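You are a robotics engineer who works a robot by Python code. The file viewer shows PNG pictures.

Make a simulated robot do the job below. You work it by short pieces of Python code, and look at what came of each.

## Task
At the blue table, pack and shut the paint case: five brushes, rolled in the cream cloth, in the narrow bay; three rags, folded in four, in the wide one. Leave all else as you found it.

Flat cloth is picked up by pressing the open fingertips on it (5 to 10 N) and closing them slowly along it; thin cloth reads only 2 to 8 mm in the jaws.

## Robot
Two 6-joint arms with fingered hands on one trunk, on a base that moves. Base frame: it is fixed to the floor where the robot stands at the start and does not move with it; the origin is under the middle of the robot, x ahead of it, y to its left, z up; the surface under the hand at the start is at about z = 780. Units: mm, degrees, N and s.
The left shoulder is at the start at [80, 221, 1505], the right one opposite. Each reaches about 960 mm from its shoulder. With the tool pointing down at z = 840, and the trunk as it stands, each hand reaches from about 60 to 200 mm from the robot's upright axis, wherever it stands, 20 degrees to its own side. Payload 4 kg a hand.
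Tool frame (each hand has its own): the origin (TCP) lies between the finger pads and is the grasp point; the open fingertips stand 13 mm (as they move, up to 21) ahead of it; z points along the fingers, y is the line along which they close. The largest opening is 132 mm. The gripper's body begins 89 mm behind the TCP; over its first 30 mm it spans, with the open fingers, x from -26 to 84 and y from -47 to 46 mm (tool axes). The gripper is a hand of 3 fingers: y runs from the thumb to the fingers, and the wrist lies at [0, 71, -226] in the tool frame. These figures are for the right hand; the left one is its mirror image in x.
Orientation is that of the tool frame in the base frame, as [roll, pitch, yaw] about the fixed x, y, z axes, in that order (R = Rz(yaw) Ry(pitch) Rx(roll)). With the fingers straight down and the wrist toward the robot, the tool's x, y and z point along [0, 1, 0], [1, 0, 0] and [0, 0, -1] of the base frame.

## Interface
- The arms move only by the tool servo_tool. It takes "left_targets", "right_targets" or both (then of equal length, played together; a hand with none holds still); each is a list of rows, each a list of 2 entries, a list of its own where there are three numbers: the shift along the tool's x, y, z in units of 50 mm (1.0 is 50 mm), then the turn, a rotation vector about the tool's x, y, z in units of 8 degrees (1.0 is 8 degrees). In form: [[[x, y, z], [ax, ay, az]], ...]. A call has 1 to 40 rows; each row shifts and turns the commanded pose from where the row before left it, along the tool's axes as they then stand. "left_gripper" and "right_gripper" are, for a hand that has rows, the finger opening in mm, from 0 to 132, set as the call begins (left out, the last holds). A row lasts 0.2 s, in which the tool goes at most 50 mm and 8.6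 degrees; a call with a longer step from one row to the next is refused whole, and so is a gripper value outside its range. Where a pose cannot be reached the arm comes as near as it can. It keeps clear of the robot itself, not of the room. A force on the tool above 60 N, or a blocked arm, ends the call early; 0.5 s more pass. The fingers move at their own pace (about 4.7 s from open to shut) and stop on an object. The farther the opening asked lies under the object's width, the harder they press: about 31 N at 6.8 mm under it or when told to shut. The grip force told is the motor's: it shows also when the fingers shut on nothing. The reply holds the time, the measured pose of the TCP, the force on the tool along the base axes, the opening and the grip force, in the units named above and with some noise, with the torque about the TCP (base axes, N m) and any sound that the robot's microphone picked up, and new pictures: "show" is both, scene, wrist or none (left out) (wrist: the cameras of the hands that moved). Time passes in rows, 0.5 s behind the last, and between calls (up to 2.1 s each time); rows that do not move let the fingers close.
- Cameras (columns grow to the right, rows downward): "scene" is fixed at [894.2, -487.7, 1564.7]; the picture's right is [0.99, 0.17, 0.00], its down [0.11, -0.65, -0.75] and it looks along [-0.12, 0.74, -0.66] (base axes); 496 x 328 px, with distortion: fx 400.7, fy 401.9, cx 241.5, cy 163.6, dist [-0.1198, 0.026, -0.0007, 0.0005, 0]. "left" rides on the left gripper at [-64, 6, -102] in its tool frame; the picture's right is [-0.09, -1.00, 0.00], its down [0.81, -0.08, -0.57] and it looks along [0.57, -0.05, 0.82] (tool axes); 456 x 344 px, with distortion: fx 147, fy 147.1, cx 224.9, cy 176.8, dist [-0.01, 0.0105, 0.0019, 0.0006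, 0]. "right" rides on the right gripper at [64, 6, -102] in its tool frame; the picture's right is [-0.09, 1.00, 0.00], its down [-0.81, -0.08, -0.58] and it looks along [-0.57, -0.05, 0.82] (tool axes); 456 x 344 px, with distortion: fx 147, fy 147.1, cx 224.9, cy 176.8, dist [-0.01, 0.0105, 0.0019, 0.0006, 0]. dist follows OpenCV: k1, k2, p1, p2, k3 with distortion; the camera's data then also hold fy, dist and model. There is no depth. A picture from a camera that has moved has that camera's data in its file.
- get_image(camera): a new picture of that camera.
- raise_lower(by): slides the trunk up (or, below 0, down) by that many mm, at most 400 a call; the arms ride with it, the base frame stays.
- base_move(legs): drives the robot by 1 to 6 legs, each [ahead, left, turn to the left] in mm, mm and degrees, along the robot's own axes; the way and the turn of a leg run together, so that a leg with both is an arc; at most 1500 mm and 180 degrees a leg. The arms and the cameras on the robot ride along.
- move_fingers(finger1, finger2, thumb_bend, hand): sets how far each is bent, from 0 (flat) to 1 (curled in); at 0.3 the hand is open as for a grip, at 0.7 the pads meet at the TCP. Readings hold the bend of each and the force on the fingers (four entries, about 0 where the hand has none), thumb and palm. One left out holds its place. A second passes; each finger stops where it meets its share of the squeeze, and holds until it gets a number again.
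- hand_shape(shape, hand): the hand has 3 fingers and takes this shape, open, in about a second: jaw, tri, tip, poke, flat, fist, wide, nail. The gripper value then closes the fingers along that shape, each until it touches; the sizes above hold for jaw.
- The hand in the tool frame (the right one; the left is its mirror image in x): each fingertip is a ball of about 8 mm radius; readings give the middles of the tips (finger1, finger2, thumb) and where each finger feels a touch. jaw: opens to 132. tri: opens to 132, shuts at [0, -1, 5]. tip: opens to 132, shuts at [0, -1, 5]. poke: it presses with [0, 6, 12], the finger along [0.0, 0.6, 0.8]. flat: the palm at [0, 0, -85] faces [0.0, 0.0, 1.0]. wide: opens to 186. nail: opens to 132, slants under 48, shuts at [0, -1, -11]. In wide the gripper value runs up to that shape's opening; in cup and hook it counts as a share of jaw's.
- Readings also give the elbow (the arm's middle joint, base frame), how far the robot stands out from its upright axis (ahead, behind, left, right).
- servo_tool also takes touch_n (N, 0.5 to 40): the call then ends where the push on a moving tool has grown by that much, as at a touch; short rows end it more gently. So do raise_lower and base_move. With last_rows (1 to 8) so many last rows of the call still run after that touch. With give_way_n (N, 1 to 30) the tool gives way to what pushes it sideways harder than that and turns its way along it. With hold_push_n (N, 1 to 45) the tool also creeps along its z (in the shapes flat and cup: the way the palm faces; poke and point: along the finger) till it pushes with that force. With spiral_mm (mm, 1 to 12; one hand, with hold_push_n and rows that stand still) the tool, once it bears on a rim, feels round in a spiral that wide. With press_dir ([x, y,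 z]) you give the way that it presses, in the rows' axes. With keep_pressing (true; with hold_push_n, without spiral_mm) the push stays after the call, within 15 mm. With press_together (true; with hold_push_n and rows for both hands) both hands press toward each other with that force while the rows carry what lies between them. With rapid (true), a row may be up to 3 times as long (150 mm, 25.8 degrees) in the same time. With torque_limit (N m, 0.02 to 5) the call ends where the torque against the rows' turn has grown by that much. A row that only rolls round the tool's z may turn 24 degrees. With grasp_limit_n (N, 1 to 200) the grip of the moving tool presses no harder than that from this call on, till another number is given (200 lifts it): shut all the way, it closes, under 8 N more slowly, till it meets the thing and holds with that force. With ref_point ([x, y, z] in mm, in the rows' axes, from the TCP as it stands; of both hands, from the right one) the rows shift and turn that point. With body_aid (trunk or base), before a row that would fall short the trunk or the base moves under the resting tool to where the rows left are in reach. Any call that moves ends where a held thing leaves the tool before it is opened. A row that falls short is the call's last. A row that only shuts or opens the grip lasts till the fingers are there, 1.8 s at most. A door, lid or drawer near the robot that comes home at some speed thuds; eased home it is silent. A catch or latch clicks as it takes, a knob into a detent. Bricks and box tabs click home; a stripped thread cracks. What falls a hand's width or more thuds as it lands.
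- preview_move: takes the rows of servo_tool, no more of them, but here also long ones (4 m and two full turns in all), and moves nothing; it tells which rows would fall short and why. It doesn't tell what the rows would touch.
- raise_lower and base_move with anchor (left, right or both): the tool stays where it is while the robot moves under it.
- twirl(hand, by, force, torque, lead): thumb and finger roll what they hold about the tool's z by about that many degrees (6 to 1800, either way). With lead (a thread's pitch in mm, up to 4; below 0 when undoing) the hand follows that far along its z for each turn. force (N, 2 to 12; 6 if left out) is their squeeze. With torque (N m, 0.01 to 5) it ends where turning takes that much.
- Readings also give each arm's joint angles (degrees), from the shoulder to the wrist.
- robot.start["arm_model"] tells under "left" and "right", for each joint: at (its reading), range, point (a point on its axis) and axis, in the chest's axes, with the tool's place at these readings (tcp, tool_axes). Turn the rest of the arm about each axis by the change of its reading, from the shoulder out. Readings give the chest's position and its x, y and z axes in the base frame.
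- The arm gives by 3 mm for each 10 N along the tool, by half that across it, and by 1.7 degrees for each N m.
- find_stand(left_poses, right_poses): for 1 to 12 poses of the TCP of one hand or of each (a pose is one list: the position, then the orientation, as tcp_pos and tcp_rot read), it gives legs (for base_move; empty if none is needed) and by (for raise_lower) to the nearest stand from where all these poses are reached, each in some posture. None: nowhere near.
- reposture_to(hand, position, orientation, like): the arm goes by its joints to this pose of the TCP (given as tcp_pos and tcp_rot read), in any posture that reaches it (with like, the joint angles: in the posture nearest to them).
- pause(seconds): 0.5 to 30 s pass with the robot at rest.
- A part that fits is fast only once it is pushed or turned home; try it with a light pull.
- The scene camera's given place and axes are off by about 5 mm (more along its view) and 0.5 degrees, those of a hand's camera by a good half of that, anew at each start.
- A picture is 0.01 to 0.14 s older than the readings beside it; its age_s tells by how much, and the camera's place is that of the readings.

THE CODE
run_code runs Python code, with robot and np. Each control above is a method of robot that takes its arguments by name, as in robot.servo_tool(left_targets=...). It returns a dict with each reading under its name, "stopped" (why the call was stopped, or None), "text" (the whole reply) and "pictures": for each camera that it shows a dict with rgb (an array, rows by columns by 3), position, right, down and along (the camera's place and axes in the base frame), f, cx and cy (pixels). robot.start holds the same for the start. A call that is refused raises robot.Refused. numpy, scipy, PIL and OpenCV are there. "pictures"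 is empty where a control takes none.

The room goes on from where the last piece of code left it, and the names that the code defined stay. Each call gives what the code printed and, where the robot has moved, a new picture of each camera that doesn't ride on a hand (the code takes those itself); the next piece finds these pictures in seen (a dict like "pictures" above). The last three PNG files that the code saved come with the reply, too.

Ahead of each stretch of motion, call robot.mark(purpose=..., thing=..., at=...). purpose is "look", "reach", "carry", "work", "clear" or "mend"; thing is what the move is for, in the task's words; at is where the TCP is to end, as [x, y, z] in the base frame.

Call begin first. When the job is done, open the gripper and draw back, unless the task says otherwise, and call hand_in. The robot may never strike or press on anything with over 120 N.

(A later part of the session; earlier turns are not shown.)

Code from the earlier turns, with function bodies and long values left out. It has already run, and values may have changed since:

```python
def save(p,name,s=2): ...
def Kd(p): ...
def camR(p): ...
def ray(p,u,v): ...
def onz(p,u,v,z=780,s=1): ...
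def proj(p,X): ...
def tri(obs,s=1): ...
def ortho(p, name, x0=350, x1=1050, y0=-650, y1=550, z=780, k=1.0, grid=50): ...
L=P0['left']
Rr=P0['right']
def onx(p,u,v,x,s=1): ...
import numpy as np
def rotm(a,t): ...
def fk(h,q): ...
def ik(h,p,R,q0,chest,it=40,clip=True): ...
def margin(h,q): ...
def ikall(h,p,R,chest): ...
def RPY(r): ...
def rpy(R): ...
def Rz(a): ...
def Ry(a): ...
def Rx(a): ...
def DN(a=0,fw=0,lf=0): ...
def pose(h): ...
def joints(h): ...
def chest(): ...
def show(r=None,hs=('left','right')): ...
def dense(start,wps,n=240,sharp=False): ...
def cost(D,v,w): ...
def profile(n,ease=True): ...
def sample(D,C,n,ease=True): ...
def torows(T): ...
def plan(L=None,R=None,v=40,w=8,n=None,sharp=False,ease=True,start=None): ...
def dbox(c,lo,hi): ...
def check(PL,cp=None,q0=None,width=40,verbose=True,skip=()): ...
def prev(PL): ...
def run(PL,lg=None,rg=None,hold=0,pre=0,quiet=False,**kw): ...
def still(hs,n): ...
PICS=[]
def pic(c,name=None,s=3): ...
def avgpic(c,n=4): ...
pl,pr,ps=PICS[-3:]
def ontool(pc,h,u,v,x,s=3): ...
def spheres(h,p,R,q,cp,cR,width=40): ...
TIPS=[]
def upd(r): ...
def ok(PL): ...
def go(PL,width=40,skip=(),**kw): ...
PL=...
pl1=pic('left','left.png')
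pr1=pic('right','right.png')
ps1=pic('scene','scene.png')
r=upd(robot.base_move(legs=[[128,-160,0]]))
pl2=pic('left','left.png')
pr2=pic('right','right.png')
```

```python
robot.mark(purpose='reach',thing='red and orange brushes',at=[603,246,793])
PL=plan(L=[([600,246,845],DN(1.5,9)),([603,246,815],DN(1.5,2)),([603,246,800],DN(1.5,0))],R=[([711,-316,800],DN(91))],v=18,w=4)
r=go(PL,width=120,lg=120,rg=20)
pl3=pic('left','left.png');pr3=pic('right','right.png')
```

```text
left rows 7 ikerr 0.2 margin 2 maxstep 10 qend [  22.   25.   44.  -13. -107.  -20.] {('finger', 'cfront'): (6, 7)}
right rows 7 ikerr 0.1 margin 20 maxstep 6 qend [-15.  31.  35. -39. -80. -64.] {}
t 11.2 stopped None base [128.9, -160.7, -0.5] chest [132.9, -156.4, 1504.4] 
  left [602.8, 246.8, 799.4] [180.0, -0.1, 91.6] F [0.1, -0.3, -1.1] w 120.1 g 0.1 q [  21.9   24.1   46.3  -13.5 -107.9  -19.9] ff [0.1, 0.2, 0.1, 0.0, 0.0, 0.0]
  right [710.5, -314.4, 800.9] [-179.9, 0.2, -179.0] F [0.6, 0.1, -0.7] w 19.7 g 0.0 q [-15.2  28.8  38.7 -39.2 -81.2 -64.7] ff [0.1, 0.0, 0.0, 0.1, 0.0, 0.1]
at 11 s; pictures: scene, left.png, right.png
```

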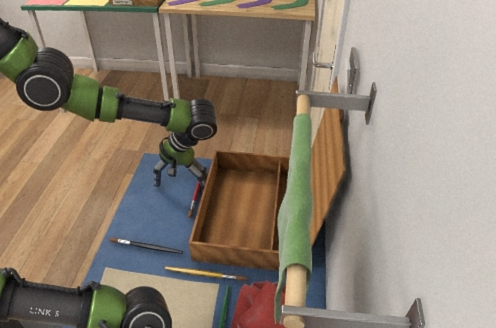

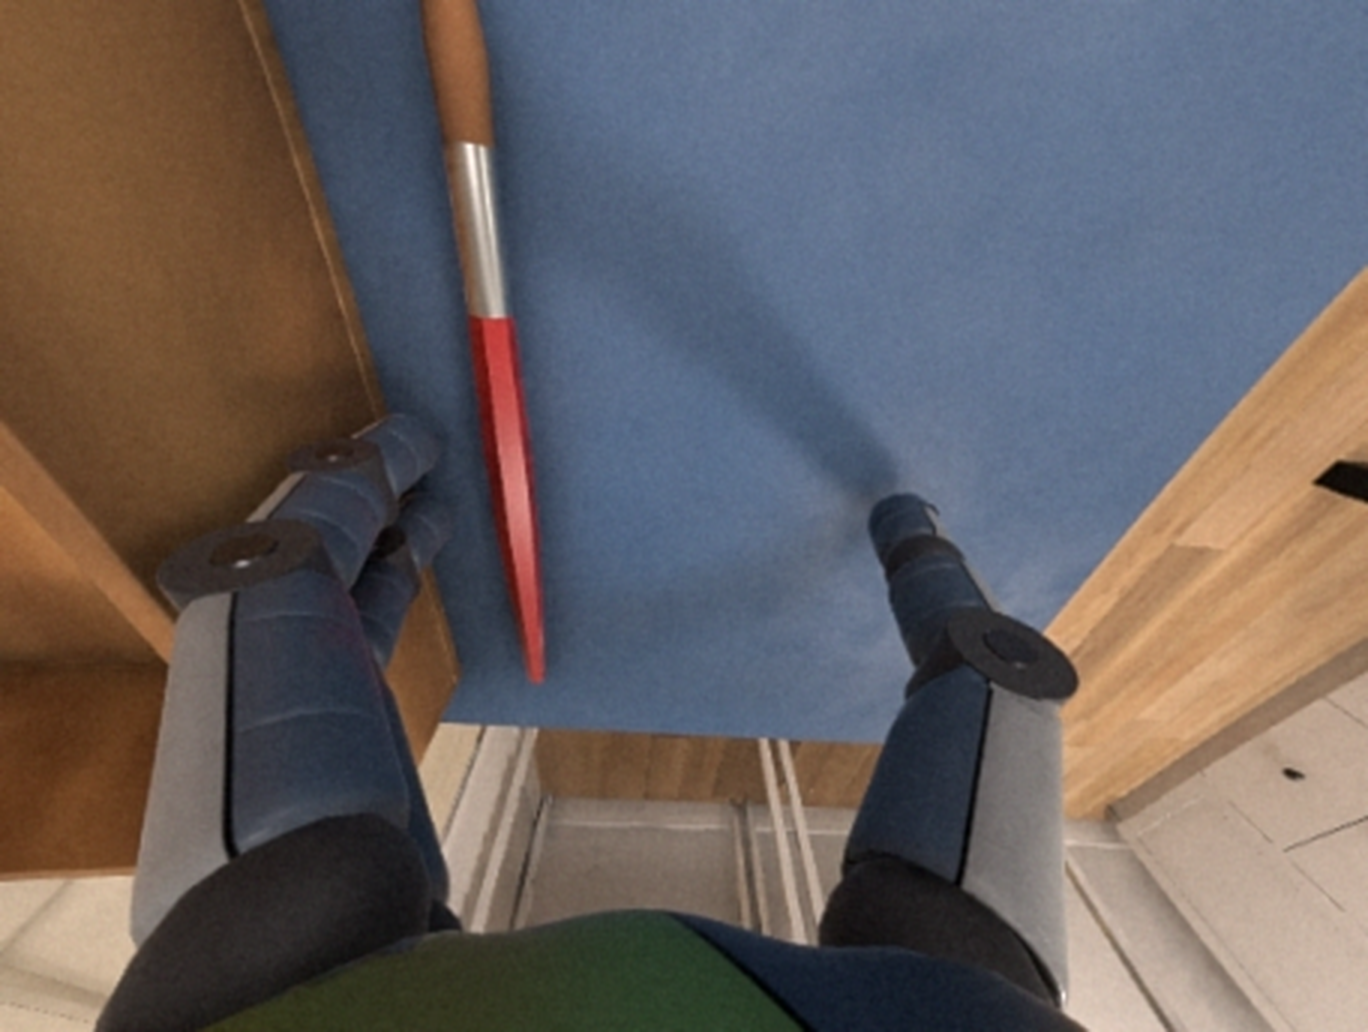

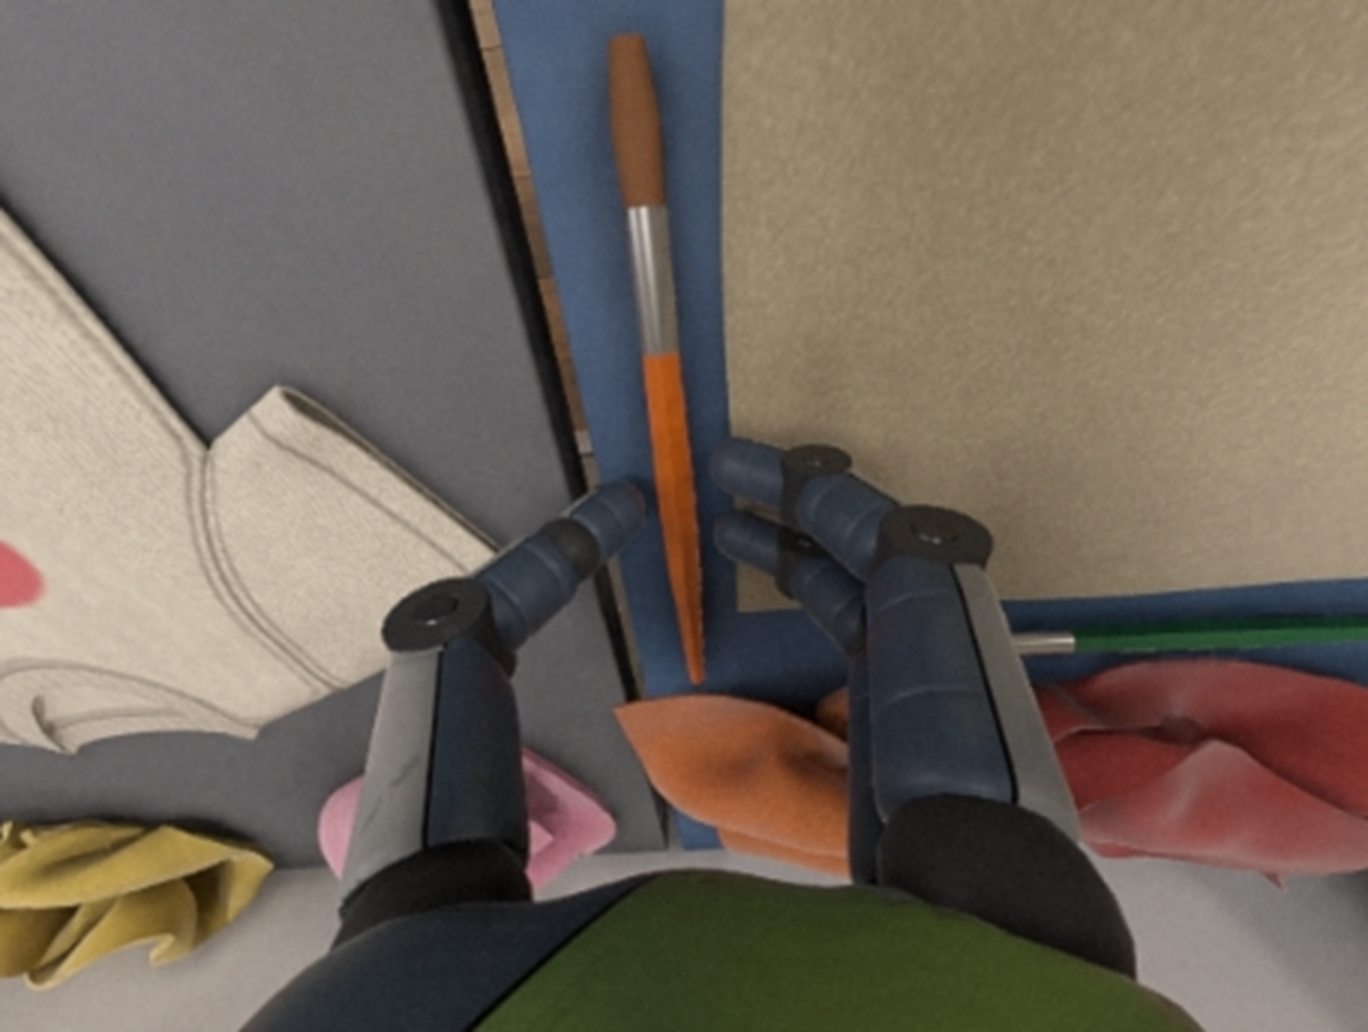

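```python
def rel(h,d,R=None):
    p,R0=pose(h); return (p+np.array(d,float),R0 if R is None else R)
PL=plan(L=[([603,245,790],None)],R=[([710.5,-315,790],None)],v=2.5,ease=False)
r=run(PL,touch_n=3)
print(r['text'][-500:])
```

```text
t 12.8 stopped stopped in row 5 (right hand): the force on the tool changed by as much as was asked; the commanded pose now lies on the row's line, as far along as the tool got base [128.9, -160.7, -0.5] chest [133.0, -156.3, 1504.3] 
  left [603.0, 245.2, 793.6] [180.0, -0.1, 91.6] F [-0.5, -0.4, -1.5] w 120.6 g 0.1 q [  21.7   24.7   44.2  -13.3 -106.5  -19.4] ff [0.3, 0.4, 0.0, 0.0, 0.1, 0.0]
  right [711.3, -315.3, 794.8] [-179.9, 0.2, -179.0] F [0.1, 0.4, 0.7] w 20.0 g 0.1 q [-15.1  30.1  35.3 -39.5 -79.6 -63.4] ff [0.0, 0.0, 0.0, 0.0, 0.7, 0.0]
 z of: [150.0, -200.0]
right joints allow a turn about the tool's z of: [10.0, -90.0]
trunk travel left (down, up): [-757.0, 83.0]
robot x, y, heading: [128.9, -160.7, -0.5]
stands out: [630.0, 290.0, 460.0, 310.0]
chest position: [133.0, -156.3, 1504.3]
chest axes: [[1.0, -0.0018, -0.0029], [0.0017, 1.0, -0.0008], [0.003, 0.0008, 1.0]]
stopped in row 5 (right hand): the force on the tool changed by as much as was asked; the commanded pose now lies on the row's line, as far along as the tool got
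at 13 s; pictures: scene
```

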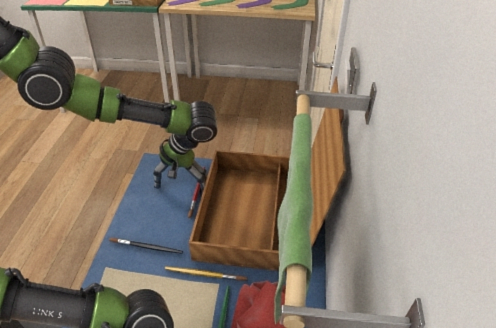

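```python
robot.mark(purpose='reach',thing='red and orange brushes',at=[603,245,794])
r=run(still(['left','right'],12),lg=0,rg=0,grasp_limit_n=12)
pl3=pic('left','left.png');pr3=pic('right','right.png')
```

```text
t 19.9 stopped None base [128.9, -160.7, -0.5] chest [132.5, -156.5, 1504.4] 
  left [603.1, 245.1, 794.5] [180.0, -0.1, 91.6] F [0.7, -0.1, 1.2] w 7.5 g 9.1 q [  21.7   24.7   44.3  -13.3 -106.7  -19.4] ff [4.0, 4.3, 0.1, 0.0, 8.8, 0.0]
  right [711.0, -315.2, 795.0] [-179.9, 0.2, -179.0] F [-0.1, -0.1, 0.7] w 5.8 g 12.2 q [-15.1  30.1  35.3 -39.5 -79.6 -63.4] ff [4.7, 5.5, 0.1, 0.0, 10.4, 0.1]
at 20 s; pictures: scene, left.png, right.png
```

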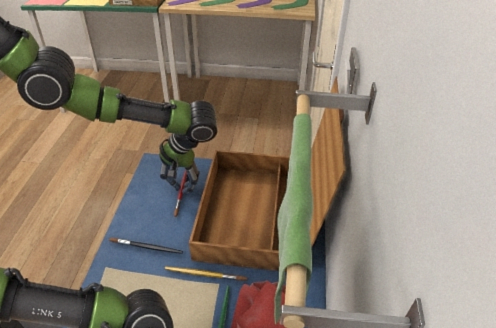

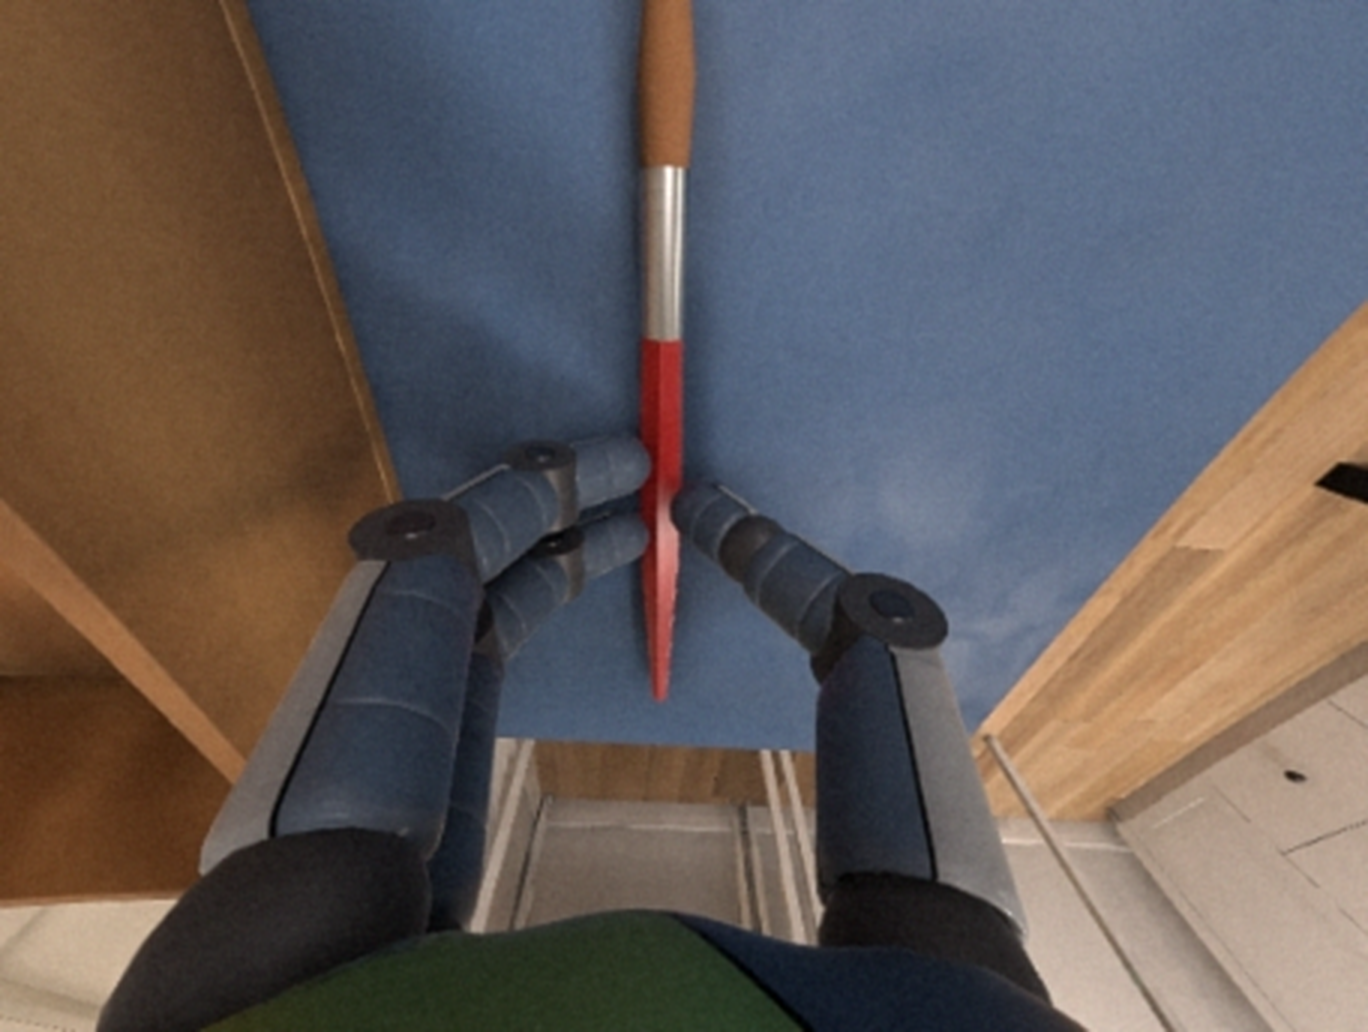

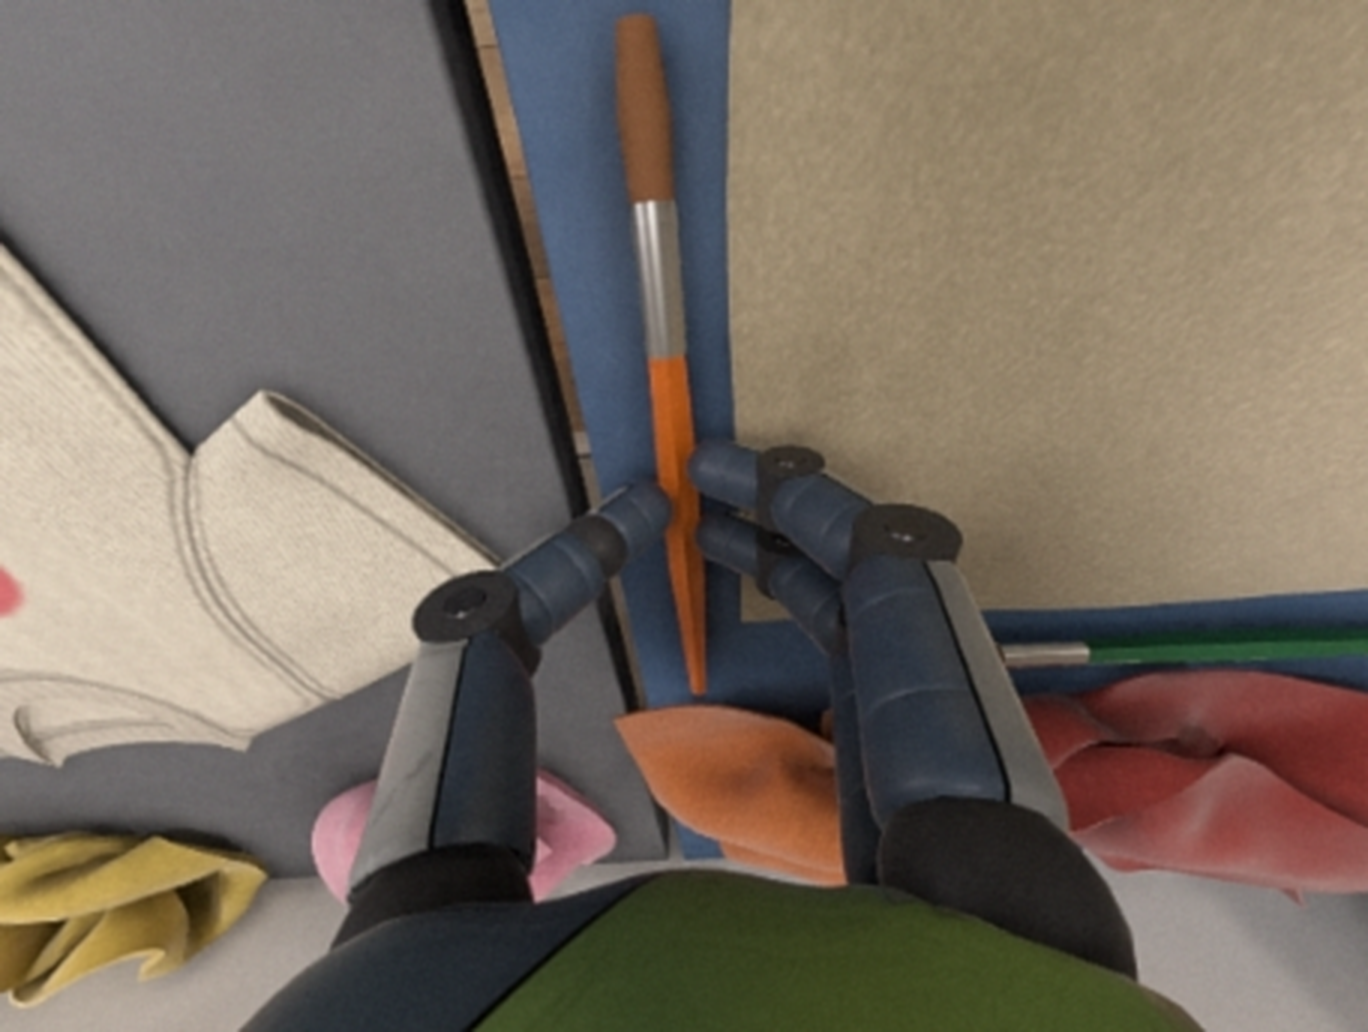

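```python
robot.mark(purpose='carry',thing='orange and red brushes',at=[615,-162,797])
PL=plan(L=[([601,243,825],DN(1.5,5)),([585,190,890],DN(1,20)),([570,110,940],DN(0,32))],R=[([708,-314,825],DN(93)),([665,-245,880],DN(135)),([615,-162,900],DN(180))],v=28,w=8)
r=go(PL,width=10,grasp_limit_n=12)
pic('left','left.png',2);pic('right','right.png',2)
```

```text
left rows 14 ikerr 0.4 margin 0 maxstep 10 qend [   9.  -11.  114.   -1. -111.   -9.] {}
right rows 14 ikerr 0.1 margin 29 maxstep 10 qend [ -33.    3.   92.  -23.  -62. -143.] {}
t 21.3 stopped stopped in row 4 (right hand): the held thing left the tool; the commanded pose is now the measured one base [128.9, -160.7, -0.5] chest [133.3, -156.3, 1504.4] 
  left [599.8, 240.1, 835.0] [173.0, 0.1, 91.1] F [0.7, 0.1, -0.9] w 0.0 g 9.3 q [  22.5   14.5   68.1  -12.3 -113.2  -23.1] ff [0.0, 0.0, 0.0, 0.0, 0.0, 0.1]
  right [700.4, -304.8, 844.5] [-179.9, -0.2, -167.0] F [-0.5, 0.1, -1.1] w 0.0 g 2.9 q [-16.8  19.9  60.8 -40.1 -85.2 -81.2] ff [0.0, 0.0, 0.0, 0.0, 0.0, 0.0]
at 21 s; pictures: scene, left.png, right.png
```

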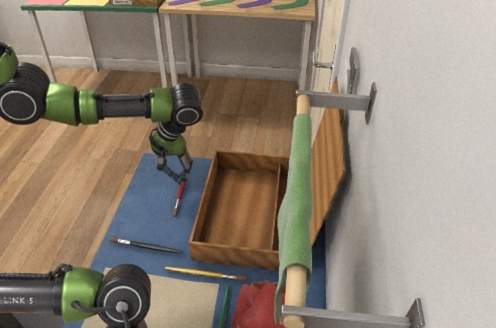

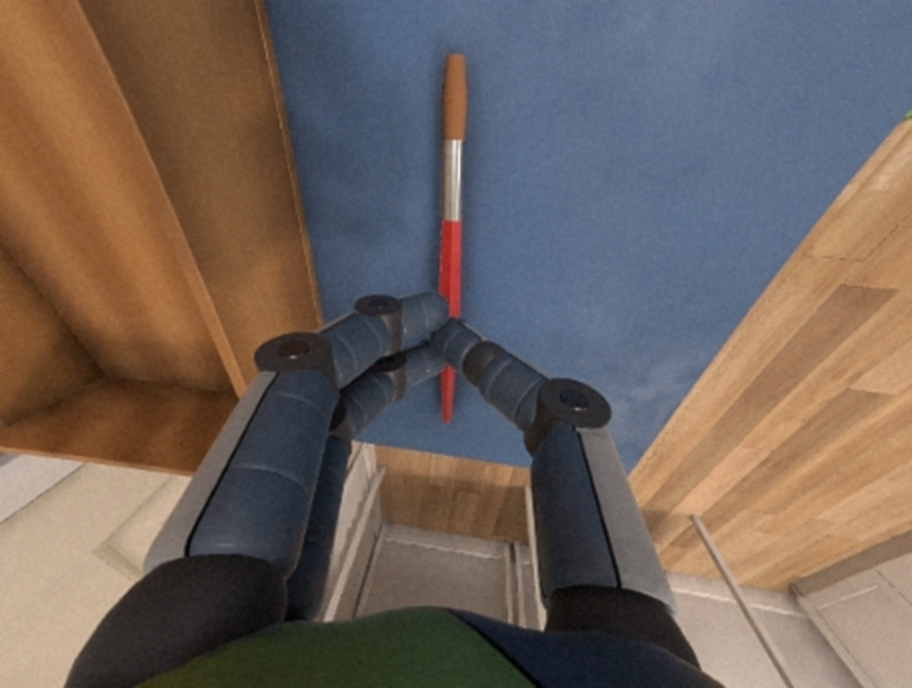

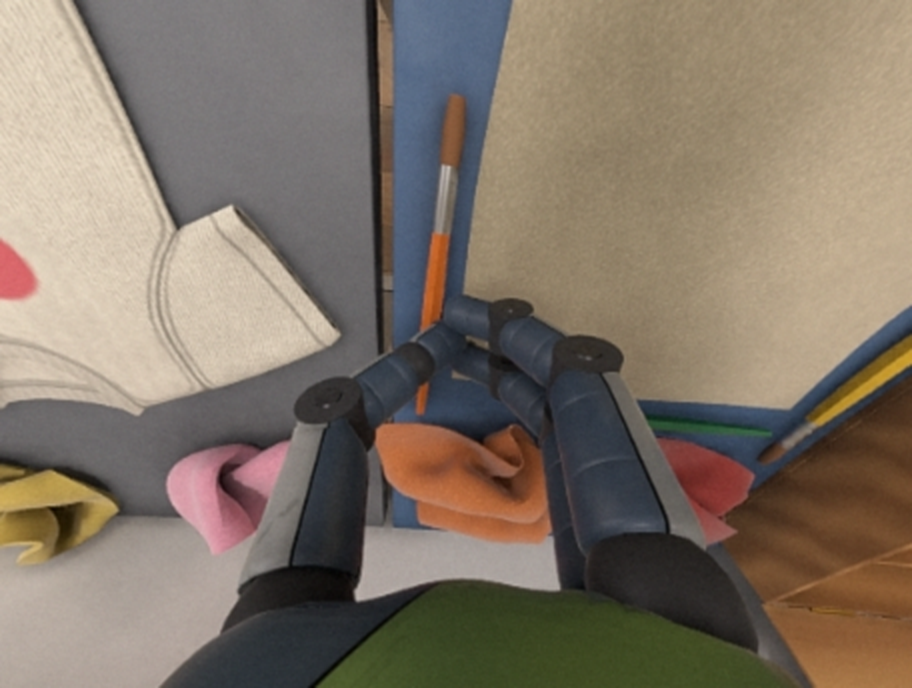

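```python
pl4,pr4=PICS[-2:]
print('red',onz(pl4,455,55,785,2),onz(pl4,451,221,785,2),onz(pl4,446,421,785,2))
print('orange',onz(pr4,457,96,785,2),onz(pr4,440,235,785,2),onz(pr4,421,413,785,2))
robot.mark(purpose='mend',thing='red and orange brushes',at=[603,243,800])
r=upd(robot.hand_shape(shape='nail',hand='left'))
r=upd(robot.hand_shape(shape='nail',hand='right')); show(r); print(TIPS[-2:])
pic('left','left.png',2);pic('right','right.png',2)
```

```text
red [616.3 147.9 785. ] [611.3 204.8 785. ] [599.5 342.7 785. ]
orange [ 617.6 -311.7  785. ] [ 673.5 -312.5  785. ] [ 806.8 -312.3  785. ]
t 23.1 stopped None base [128.9, -160.7, -0.5] chest [132.3, -156.5, 1504.4] 
  left [598.9, 239.9, 835.3] [173.0, 0.1, 91.1] F [0.4, -0.1, -1.1] w 131.4 g 0.1 q [  22.5   14.5   68.1  -12.3 -113.2  -23.1] ff [0.1, 0.6, 0.0, 0.1, 0.0, 0.0]
  right [699.5, -305.1, 844.8] [-179.9, -0.2, -167.1] F [-0.6, 1.0, -1.0] w 131.7 g 0.1 q [-16.8  19.8  60.8 -40.1 -85.3 -81.2] ff [0.0, 0.0, 0.0, 0.0, 0.0, 0.0]
[('nail', 131.4, [[-11.6, 73.7, 5.5], [12.0, 74.3, 7.0], [-0.4, -75.0, 4.4]]), ('nail', 131.7, [[11.9, 70.1, 7.2], [-12.0, 65.2, 9.0], [-0.5, -72.9, 5.7]])]
at 23 s; pictures: scene, left.png, right.png
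```

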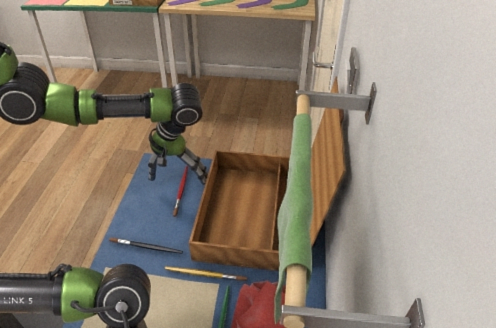

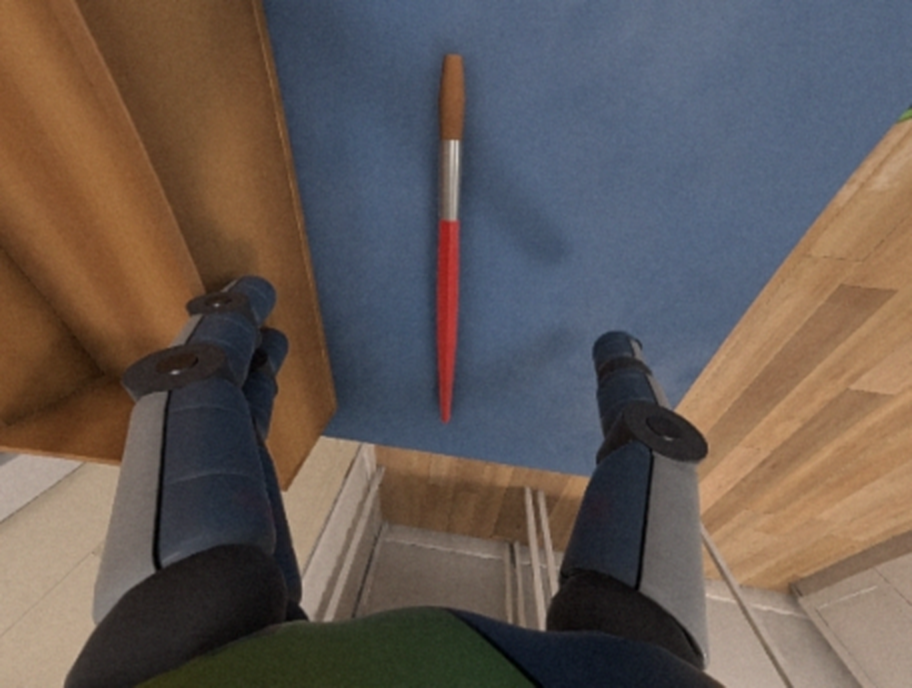

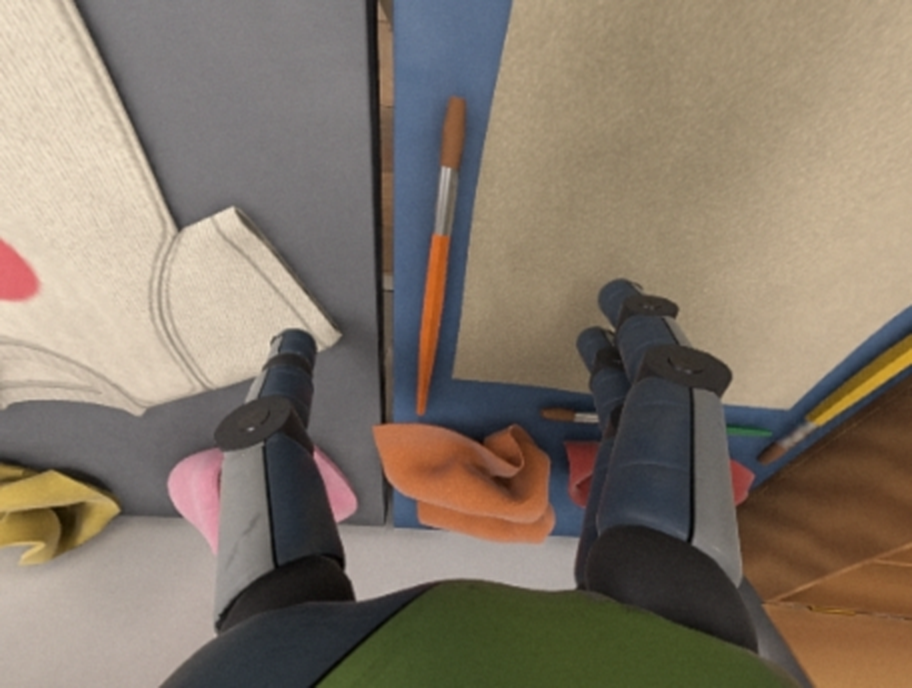

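```python
robot.mark(purpose='reach',thing='red and orange brushes',at=[608,244,785])
PL=plan(L=[([606,244,818],DN(5,3)),([608,244,806],DN(5,0))],R=[([711,-313,825],DN(90)),([711,-313,806],DN(90))],v=8,w=2.5,n=10)
r=go(PL,width=60,lg=21,rg=21); print(TIPS[-2:])
pic('left','left.png',2);pic('right','right.png',2)
```

```text
left rows 10 ikerr 0.3 margin 2 maxstep 3 qend [  22.   26.   44.  -11. -108.  -16.] {}
right rows 10 ikerr 0.3 margin 29 maxstep 3 qend [-15.  30.  36. -39. -81. -64.] {}
t 25.7 stopped None base [128.9, -160.7, -0.5] chest [132.8, -156.4, 1504.4] 
  left [608.8, 243.9, 805.9] [179.6, 0.1, 95.0] F [0.8, 0.0, -1.0] w 23.5 g 1.7 q [  21.9   24.4   47.   -11.2 -109.3  -16.9] ff [0.0, 0.0, 0.1, 0.0, 0.0, 0.0]
  right [711.8, -312.8, 805.7] [-179.8, -0.2, -179.8] F [0.4, 0.9, -0.2] w 20.9 g 0.0 q [-15.3  29.2  38.9 -38.9 -82.5 -64.7] ff [0.1, 0.0, 0.0, 0.0, 0.1, 0.0]
[('nail', 23.5, [[-12.2, 19.6, -11.1], [11.9, 20.0, -11.1], [0.1, -18.6, -11.6]]), ('nail', 20.9, [[11.9, 18.4, -11.1], [-11.9, 17.9, -10.9], [0.0, -19.2, -12.6]])]
at 26 s; pictures: scene, left.png, right.png
```

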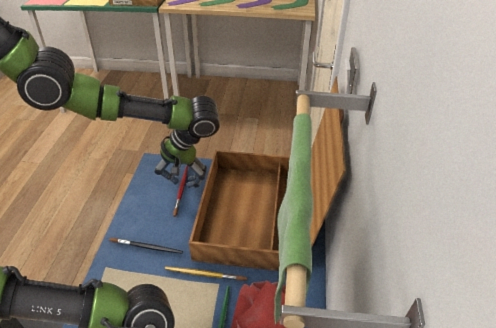

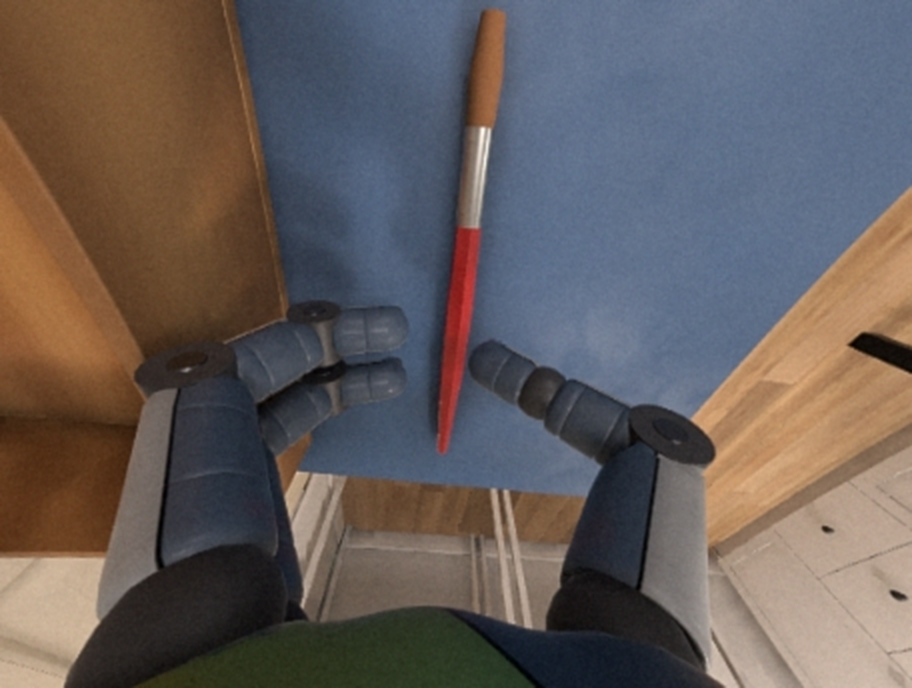

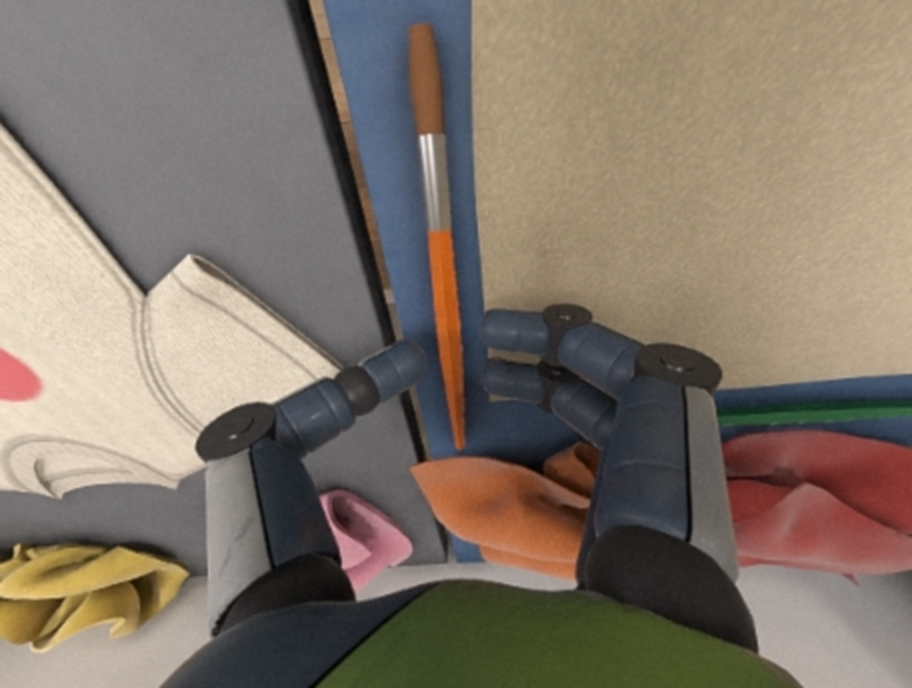

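```python
pl4,pr4=PICS[-2:]
a=onz(pl4,494,11,785,2);b=onz(pl4,468,228,785,2);c=onz(pl4,442,452,785,2);print('red',a,b,c)
print('orange',onz(pr4,421,25,785,2),onz(pr4,440,231,785,2),onz(pr4,460,448,785,2),onz(pr4,482,300,782,2))
xr=np.interp(244,[b[1],c[1]],[b[0],c[0]]); print(xr)
PL=plan(L=[([xr,244,785],DN(5))],R=[([711,-315.5,785],DN(90))],v=7,w=2.5)
r=go(PL,width=60)
PL=plan(L=[rel('left',[0,0,-9])],R=[rel('right',[0,0,-9])],v=2,ease=False)
r=run(PL,touch_n=3)
pic('left','left.png',2);pic('right','right.png',2)
```

```text
red [615.6 147.9 785. ] [610.6 204.8 785. ] [598.  344.5 785. ]
orange [ 617.7 -311.6  785. ] [ 673.5 -312.3  785. ] [ 808.6 -314.   785. ] [ 706.  -296.3  782. ]
607.0947021635072
left rows 3 ikerr 0.3 margin 8 maxstep 4 qend [  22.   29.   35.  -11. -102.  -15.] {('finger', 'cfront'): (15, 0)}
right rows 3 ikerr 0.1 margin 20 maxstep 6 qend [-15.  36.  22. -40. -74. -58.] {}
t 27.7 stopped None base [128.9, -160.7, -0.5] chest [133.1, -156.3, 1504.4] 
  left [606.9, 244.0, 785.4] [-179.8, 0.2, 95.0] F [0.9, -0.2, -1.2] w 20.3 g 0.1 q [  22.    27.5   38.   -11.  -104.   -15.8] ff [0.0, 0.0, 0.1, 0.0, 0.0, 0.0]
  right [710.7, -315.4, 785.9] [179.7, 0.1, 179.7] F [-0.3, 0.0, -0.7] w 21.2 g 0.1 q [-14.9  32.4  29.5 -39.3 -77.4 -60.6] ff [0.0, 0.0, 0.0, 0.0, 0.1, 0.0]
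t 29.4 stopped stopped in row 5 (left hand): the force on the tool changed by as much as was asked; the commanded pose now lies on the row's line, as far along as the tool got base [128.9, -160.7, -0.5] chest [133.2, -156.3, 1504.4] 
  left [607.4, 244.6, 778.8] [-179.8, 0.2, 95.0] F [1.1, -0.6, -0.8] w 20.6 g 0.1 q [  22.    29.    34.1  -10.9 -101.7  -15.4] ff [0.0, 0.1, 0.0, 0.0, 0.2, 0.0]
  right [710.4, -315.4, 778.7] [179.8, 0.0, 179.8] F [0.2, 1.0, -1.3] w 21.2 g 0.0 q [-14.9  34.9  23.3 -39.9 -74.6 -58.2] ff [0.1, 0.0, 0.1, 0.0, 0.3, 0.0]
at 30 s; pictures: scene, left.png, right.png
```

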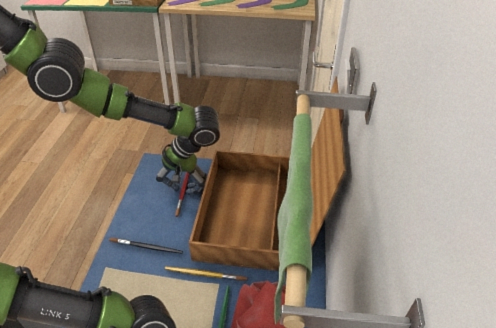

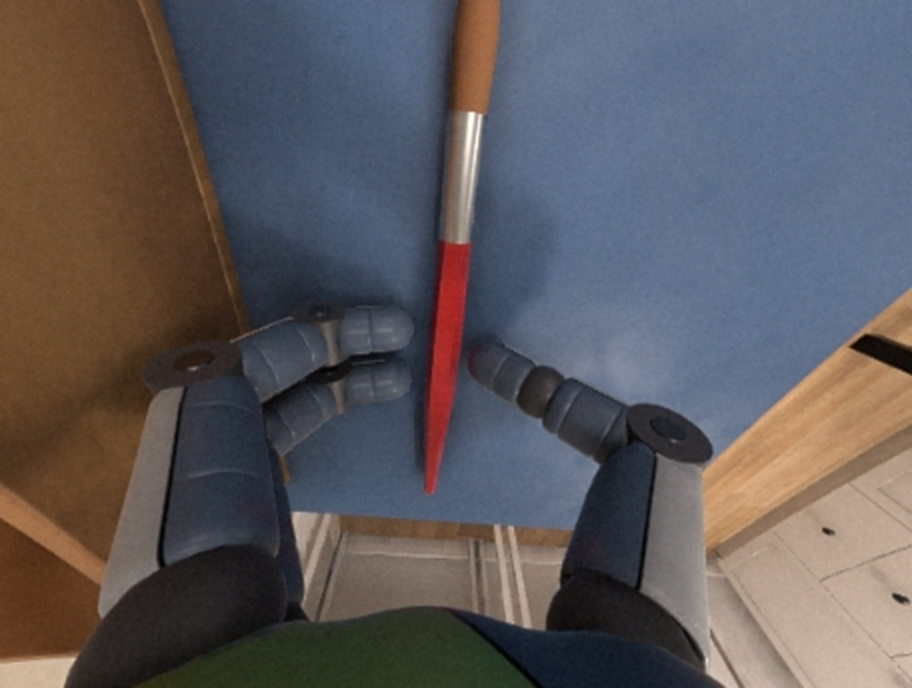

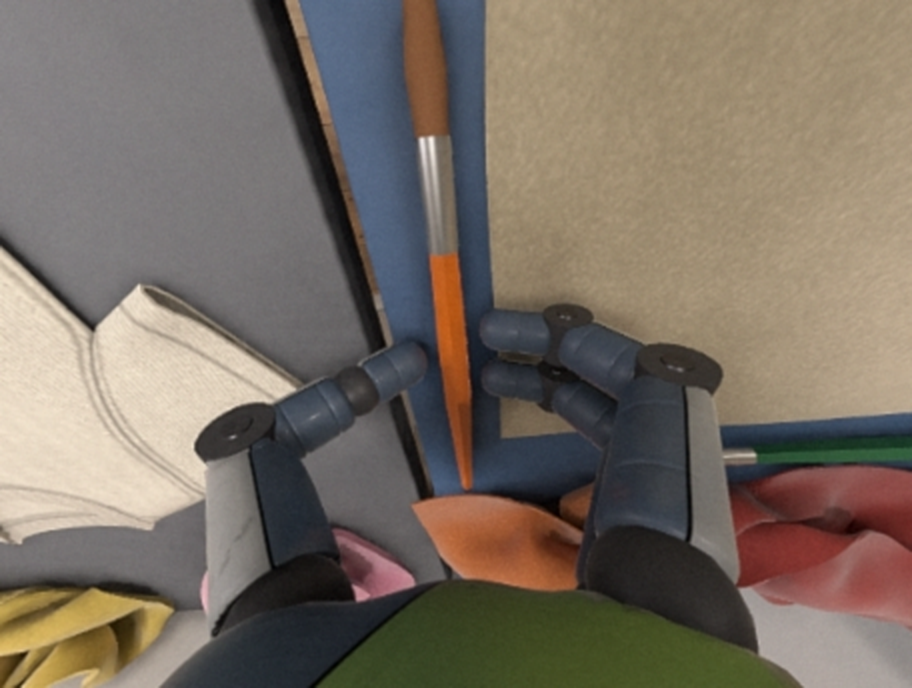

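```python
robot.mark(purpose='reach',thing='red and orange brushes',at=[607,244,777])
r=run(still(['left','right'],4),lg=0,rg=0,grasp_limit_n=5,hold_push_n=3); print(TIPS[-2:]); print(r['text'][-300:])
pic('left','left.png',2);pic('right','right.png',2)
```

```text
t 31.9 stopped None base [128.9, -160.7, -0.5] chest [131.7, -156.4, 1504.4] 
  left [607.0, 244.3, 777.7] [-179.8, 0.2, 95.0] F [0.5, 0.2, 4.2] w 7.2 g 4.5 q [  21.9   29.6   32.6  -10.8 -101.   -15.2] ff [3.0, 3.3, 0.0, 0.0, 7.2, 0.0]
  right [711.3, -315.4, 777.8] [179.7, 0.1, 179.7] F [-0.6, 1.4, 2.8] w 7.2 g 5.2 q [-14.9  36.9  19.1 -40.3 -72.8 -56.7] ff [2.9, 3.5, 0.0, 0.0, 7.7, 0.0]
[('nail', 7.2, [[-12.2, 10.9, -10.8], [11.7, 12.7, -10.5], [-0.4, -12.0, -12.4]]), ('nail', 7.2, [[12.4, 10.6, -10.5], [-12.4, 11.5, -10.8], [-0.5, -11.4, -13.4]])]
low a turn about the tool's z of: [0.0, -90.0]
trunk travel left (down, up): [-757.0, 83.0]
robot x, y, heading: [128.9, -160.7, -0.5]
stands out: [640.0, 290.0, 460.0, 310.0]
chest position: [131.7, -156.4, 1504.4]
chest axes: [[1.0, -0.0018, -0.0021], [0.0018, 1.0, -0.0008], [0.0021, 0.0008, 1.0]]
at 32 s; pictures: scene, left.png, right.png
```

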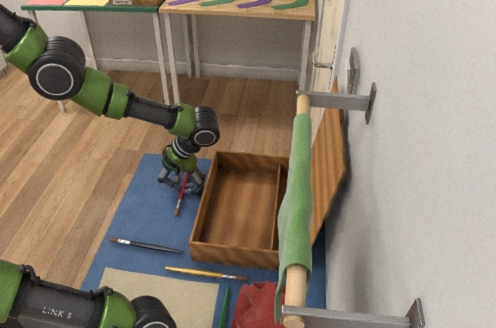

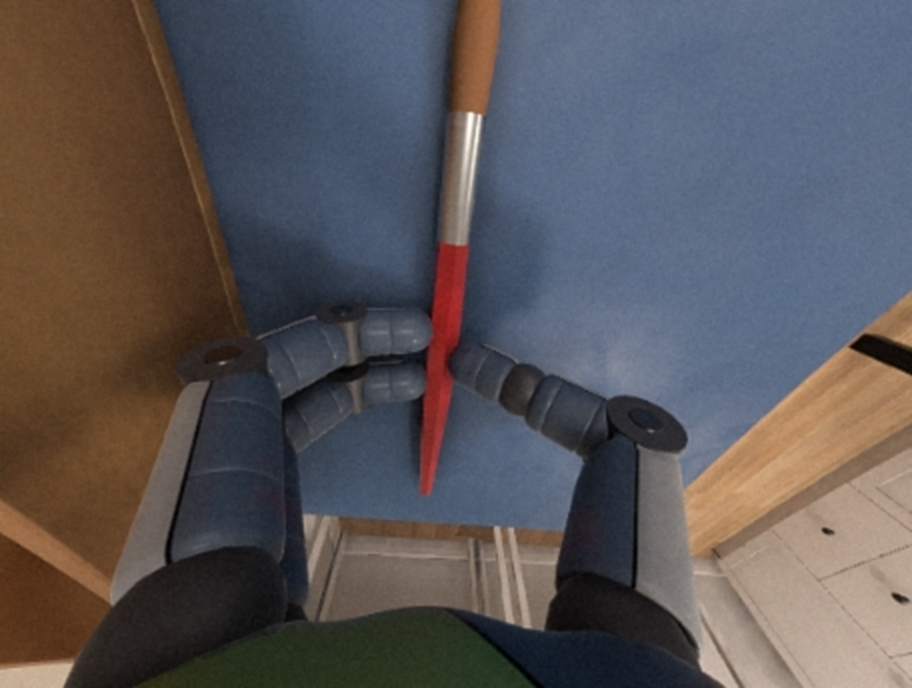

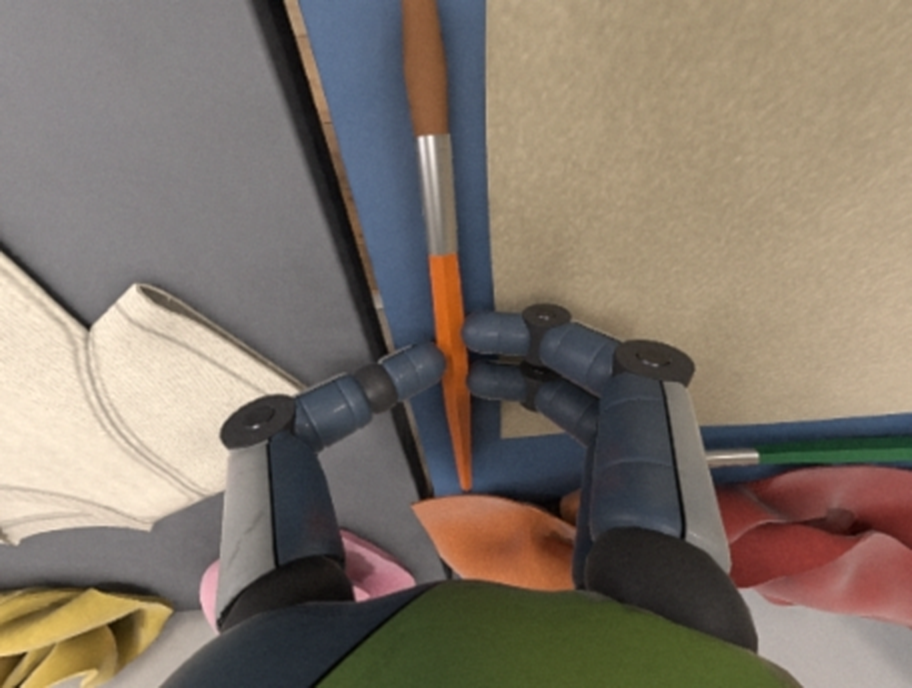

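```python
robot.mark(purpose='carry',thing='orange and red brushes',at=[711,-315,803])
PL=plan(L=[rel('left',[0,0,24])],R=[rel('right',[0,0,24])],v=8,ease=False)
r=run(PL)
pic('left','left.png',2);pic('right','right.png',2)
```

```text
t 33.8 stopped None base [128.9, -160.7, -0.5] chest [132.9, -156.4, 1504.4] 
  left [606.9, 244.5, 801.5] [-179.8, 0.2, 95.0] F [0.7, -0.3, -1.6] w 6.1 g 4.5 q [  22.    25.2   44.9  -11.2 -108.5  -16.8] ff [1.9, 2.3, 0.0, 0.0, 4.1, 0.1]
  right [709.9, -315.5, 800.3] [179.7, 0.0, 179.7] F [-0.1, 0.9, -1.1] w 6.7 g 5.1 q [-14.9  29.1  38.1 -38.6 -81.5 -64. ] ff [2.1, 2.4, 0.0, 0.0, 4.5, 0.1]
at 34 s; pictures: scene, left.png, right.png
```

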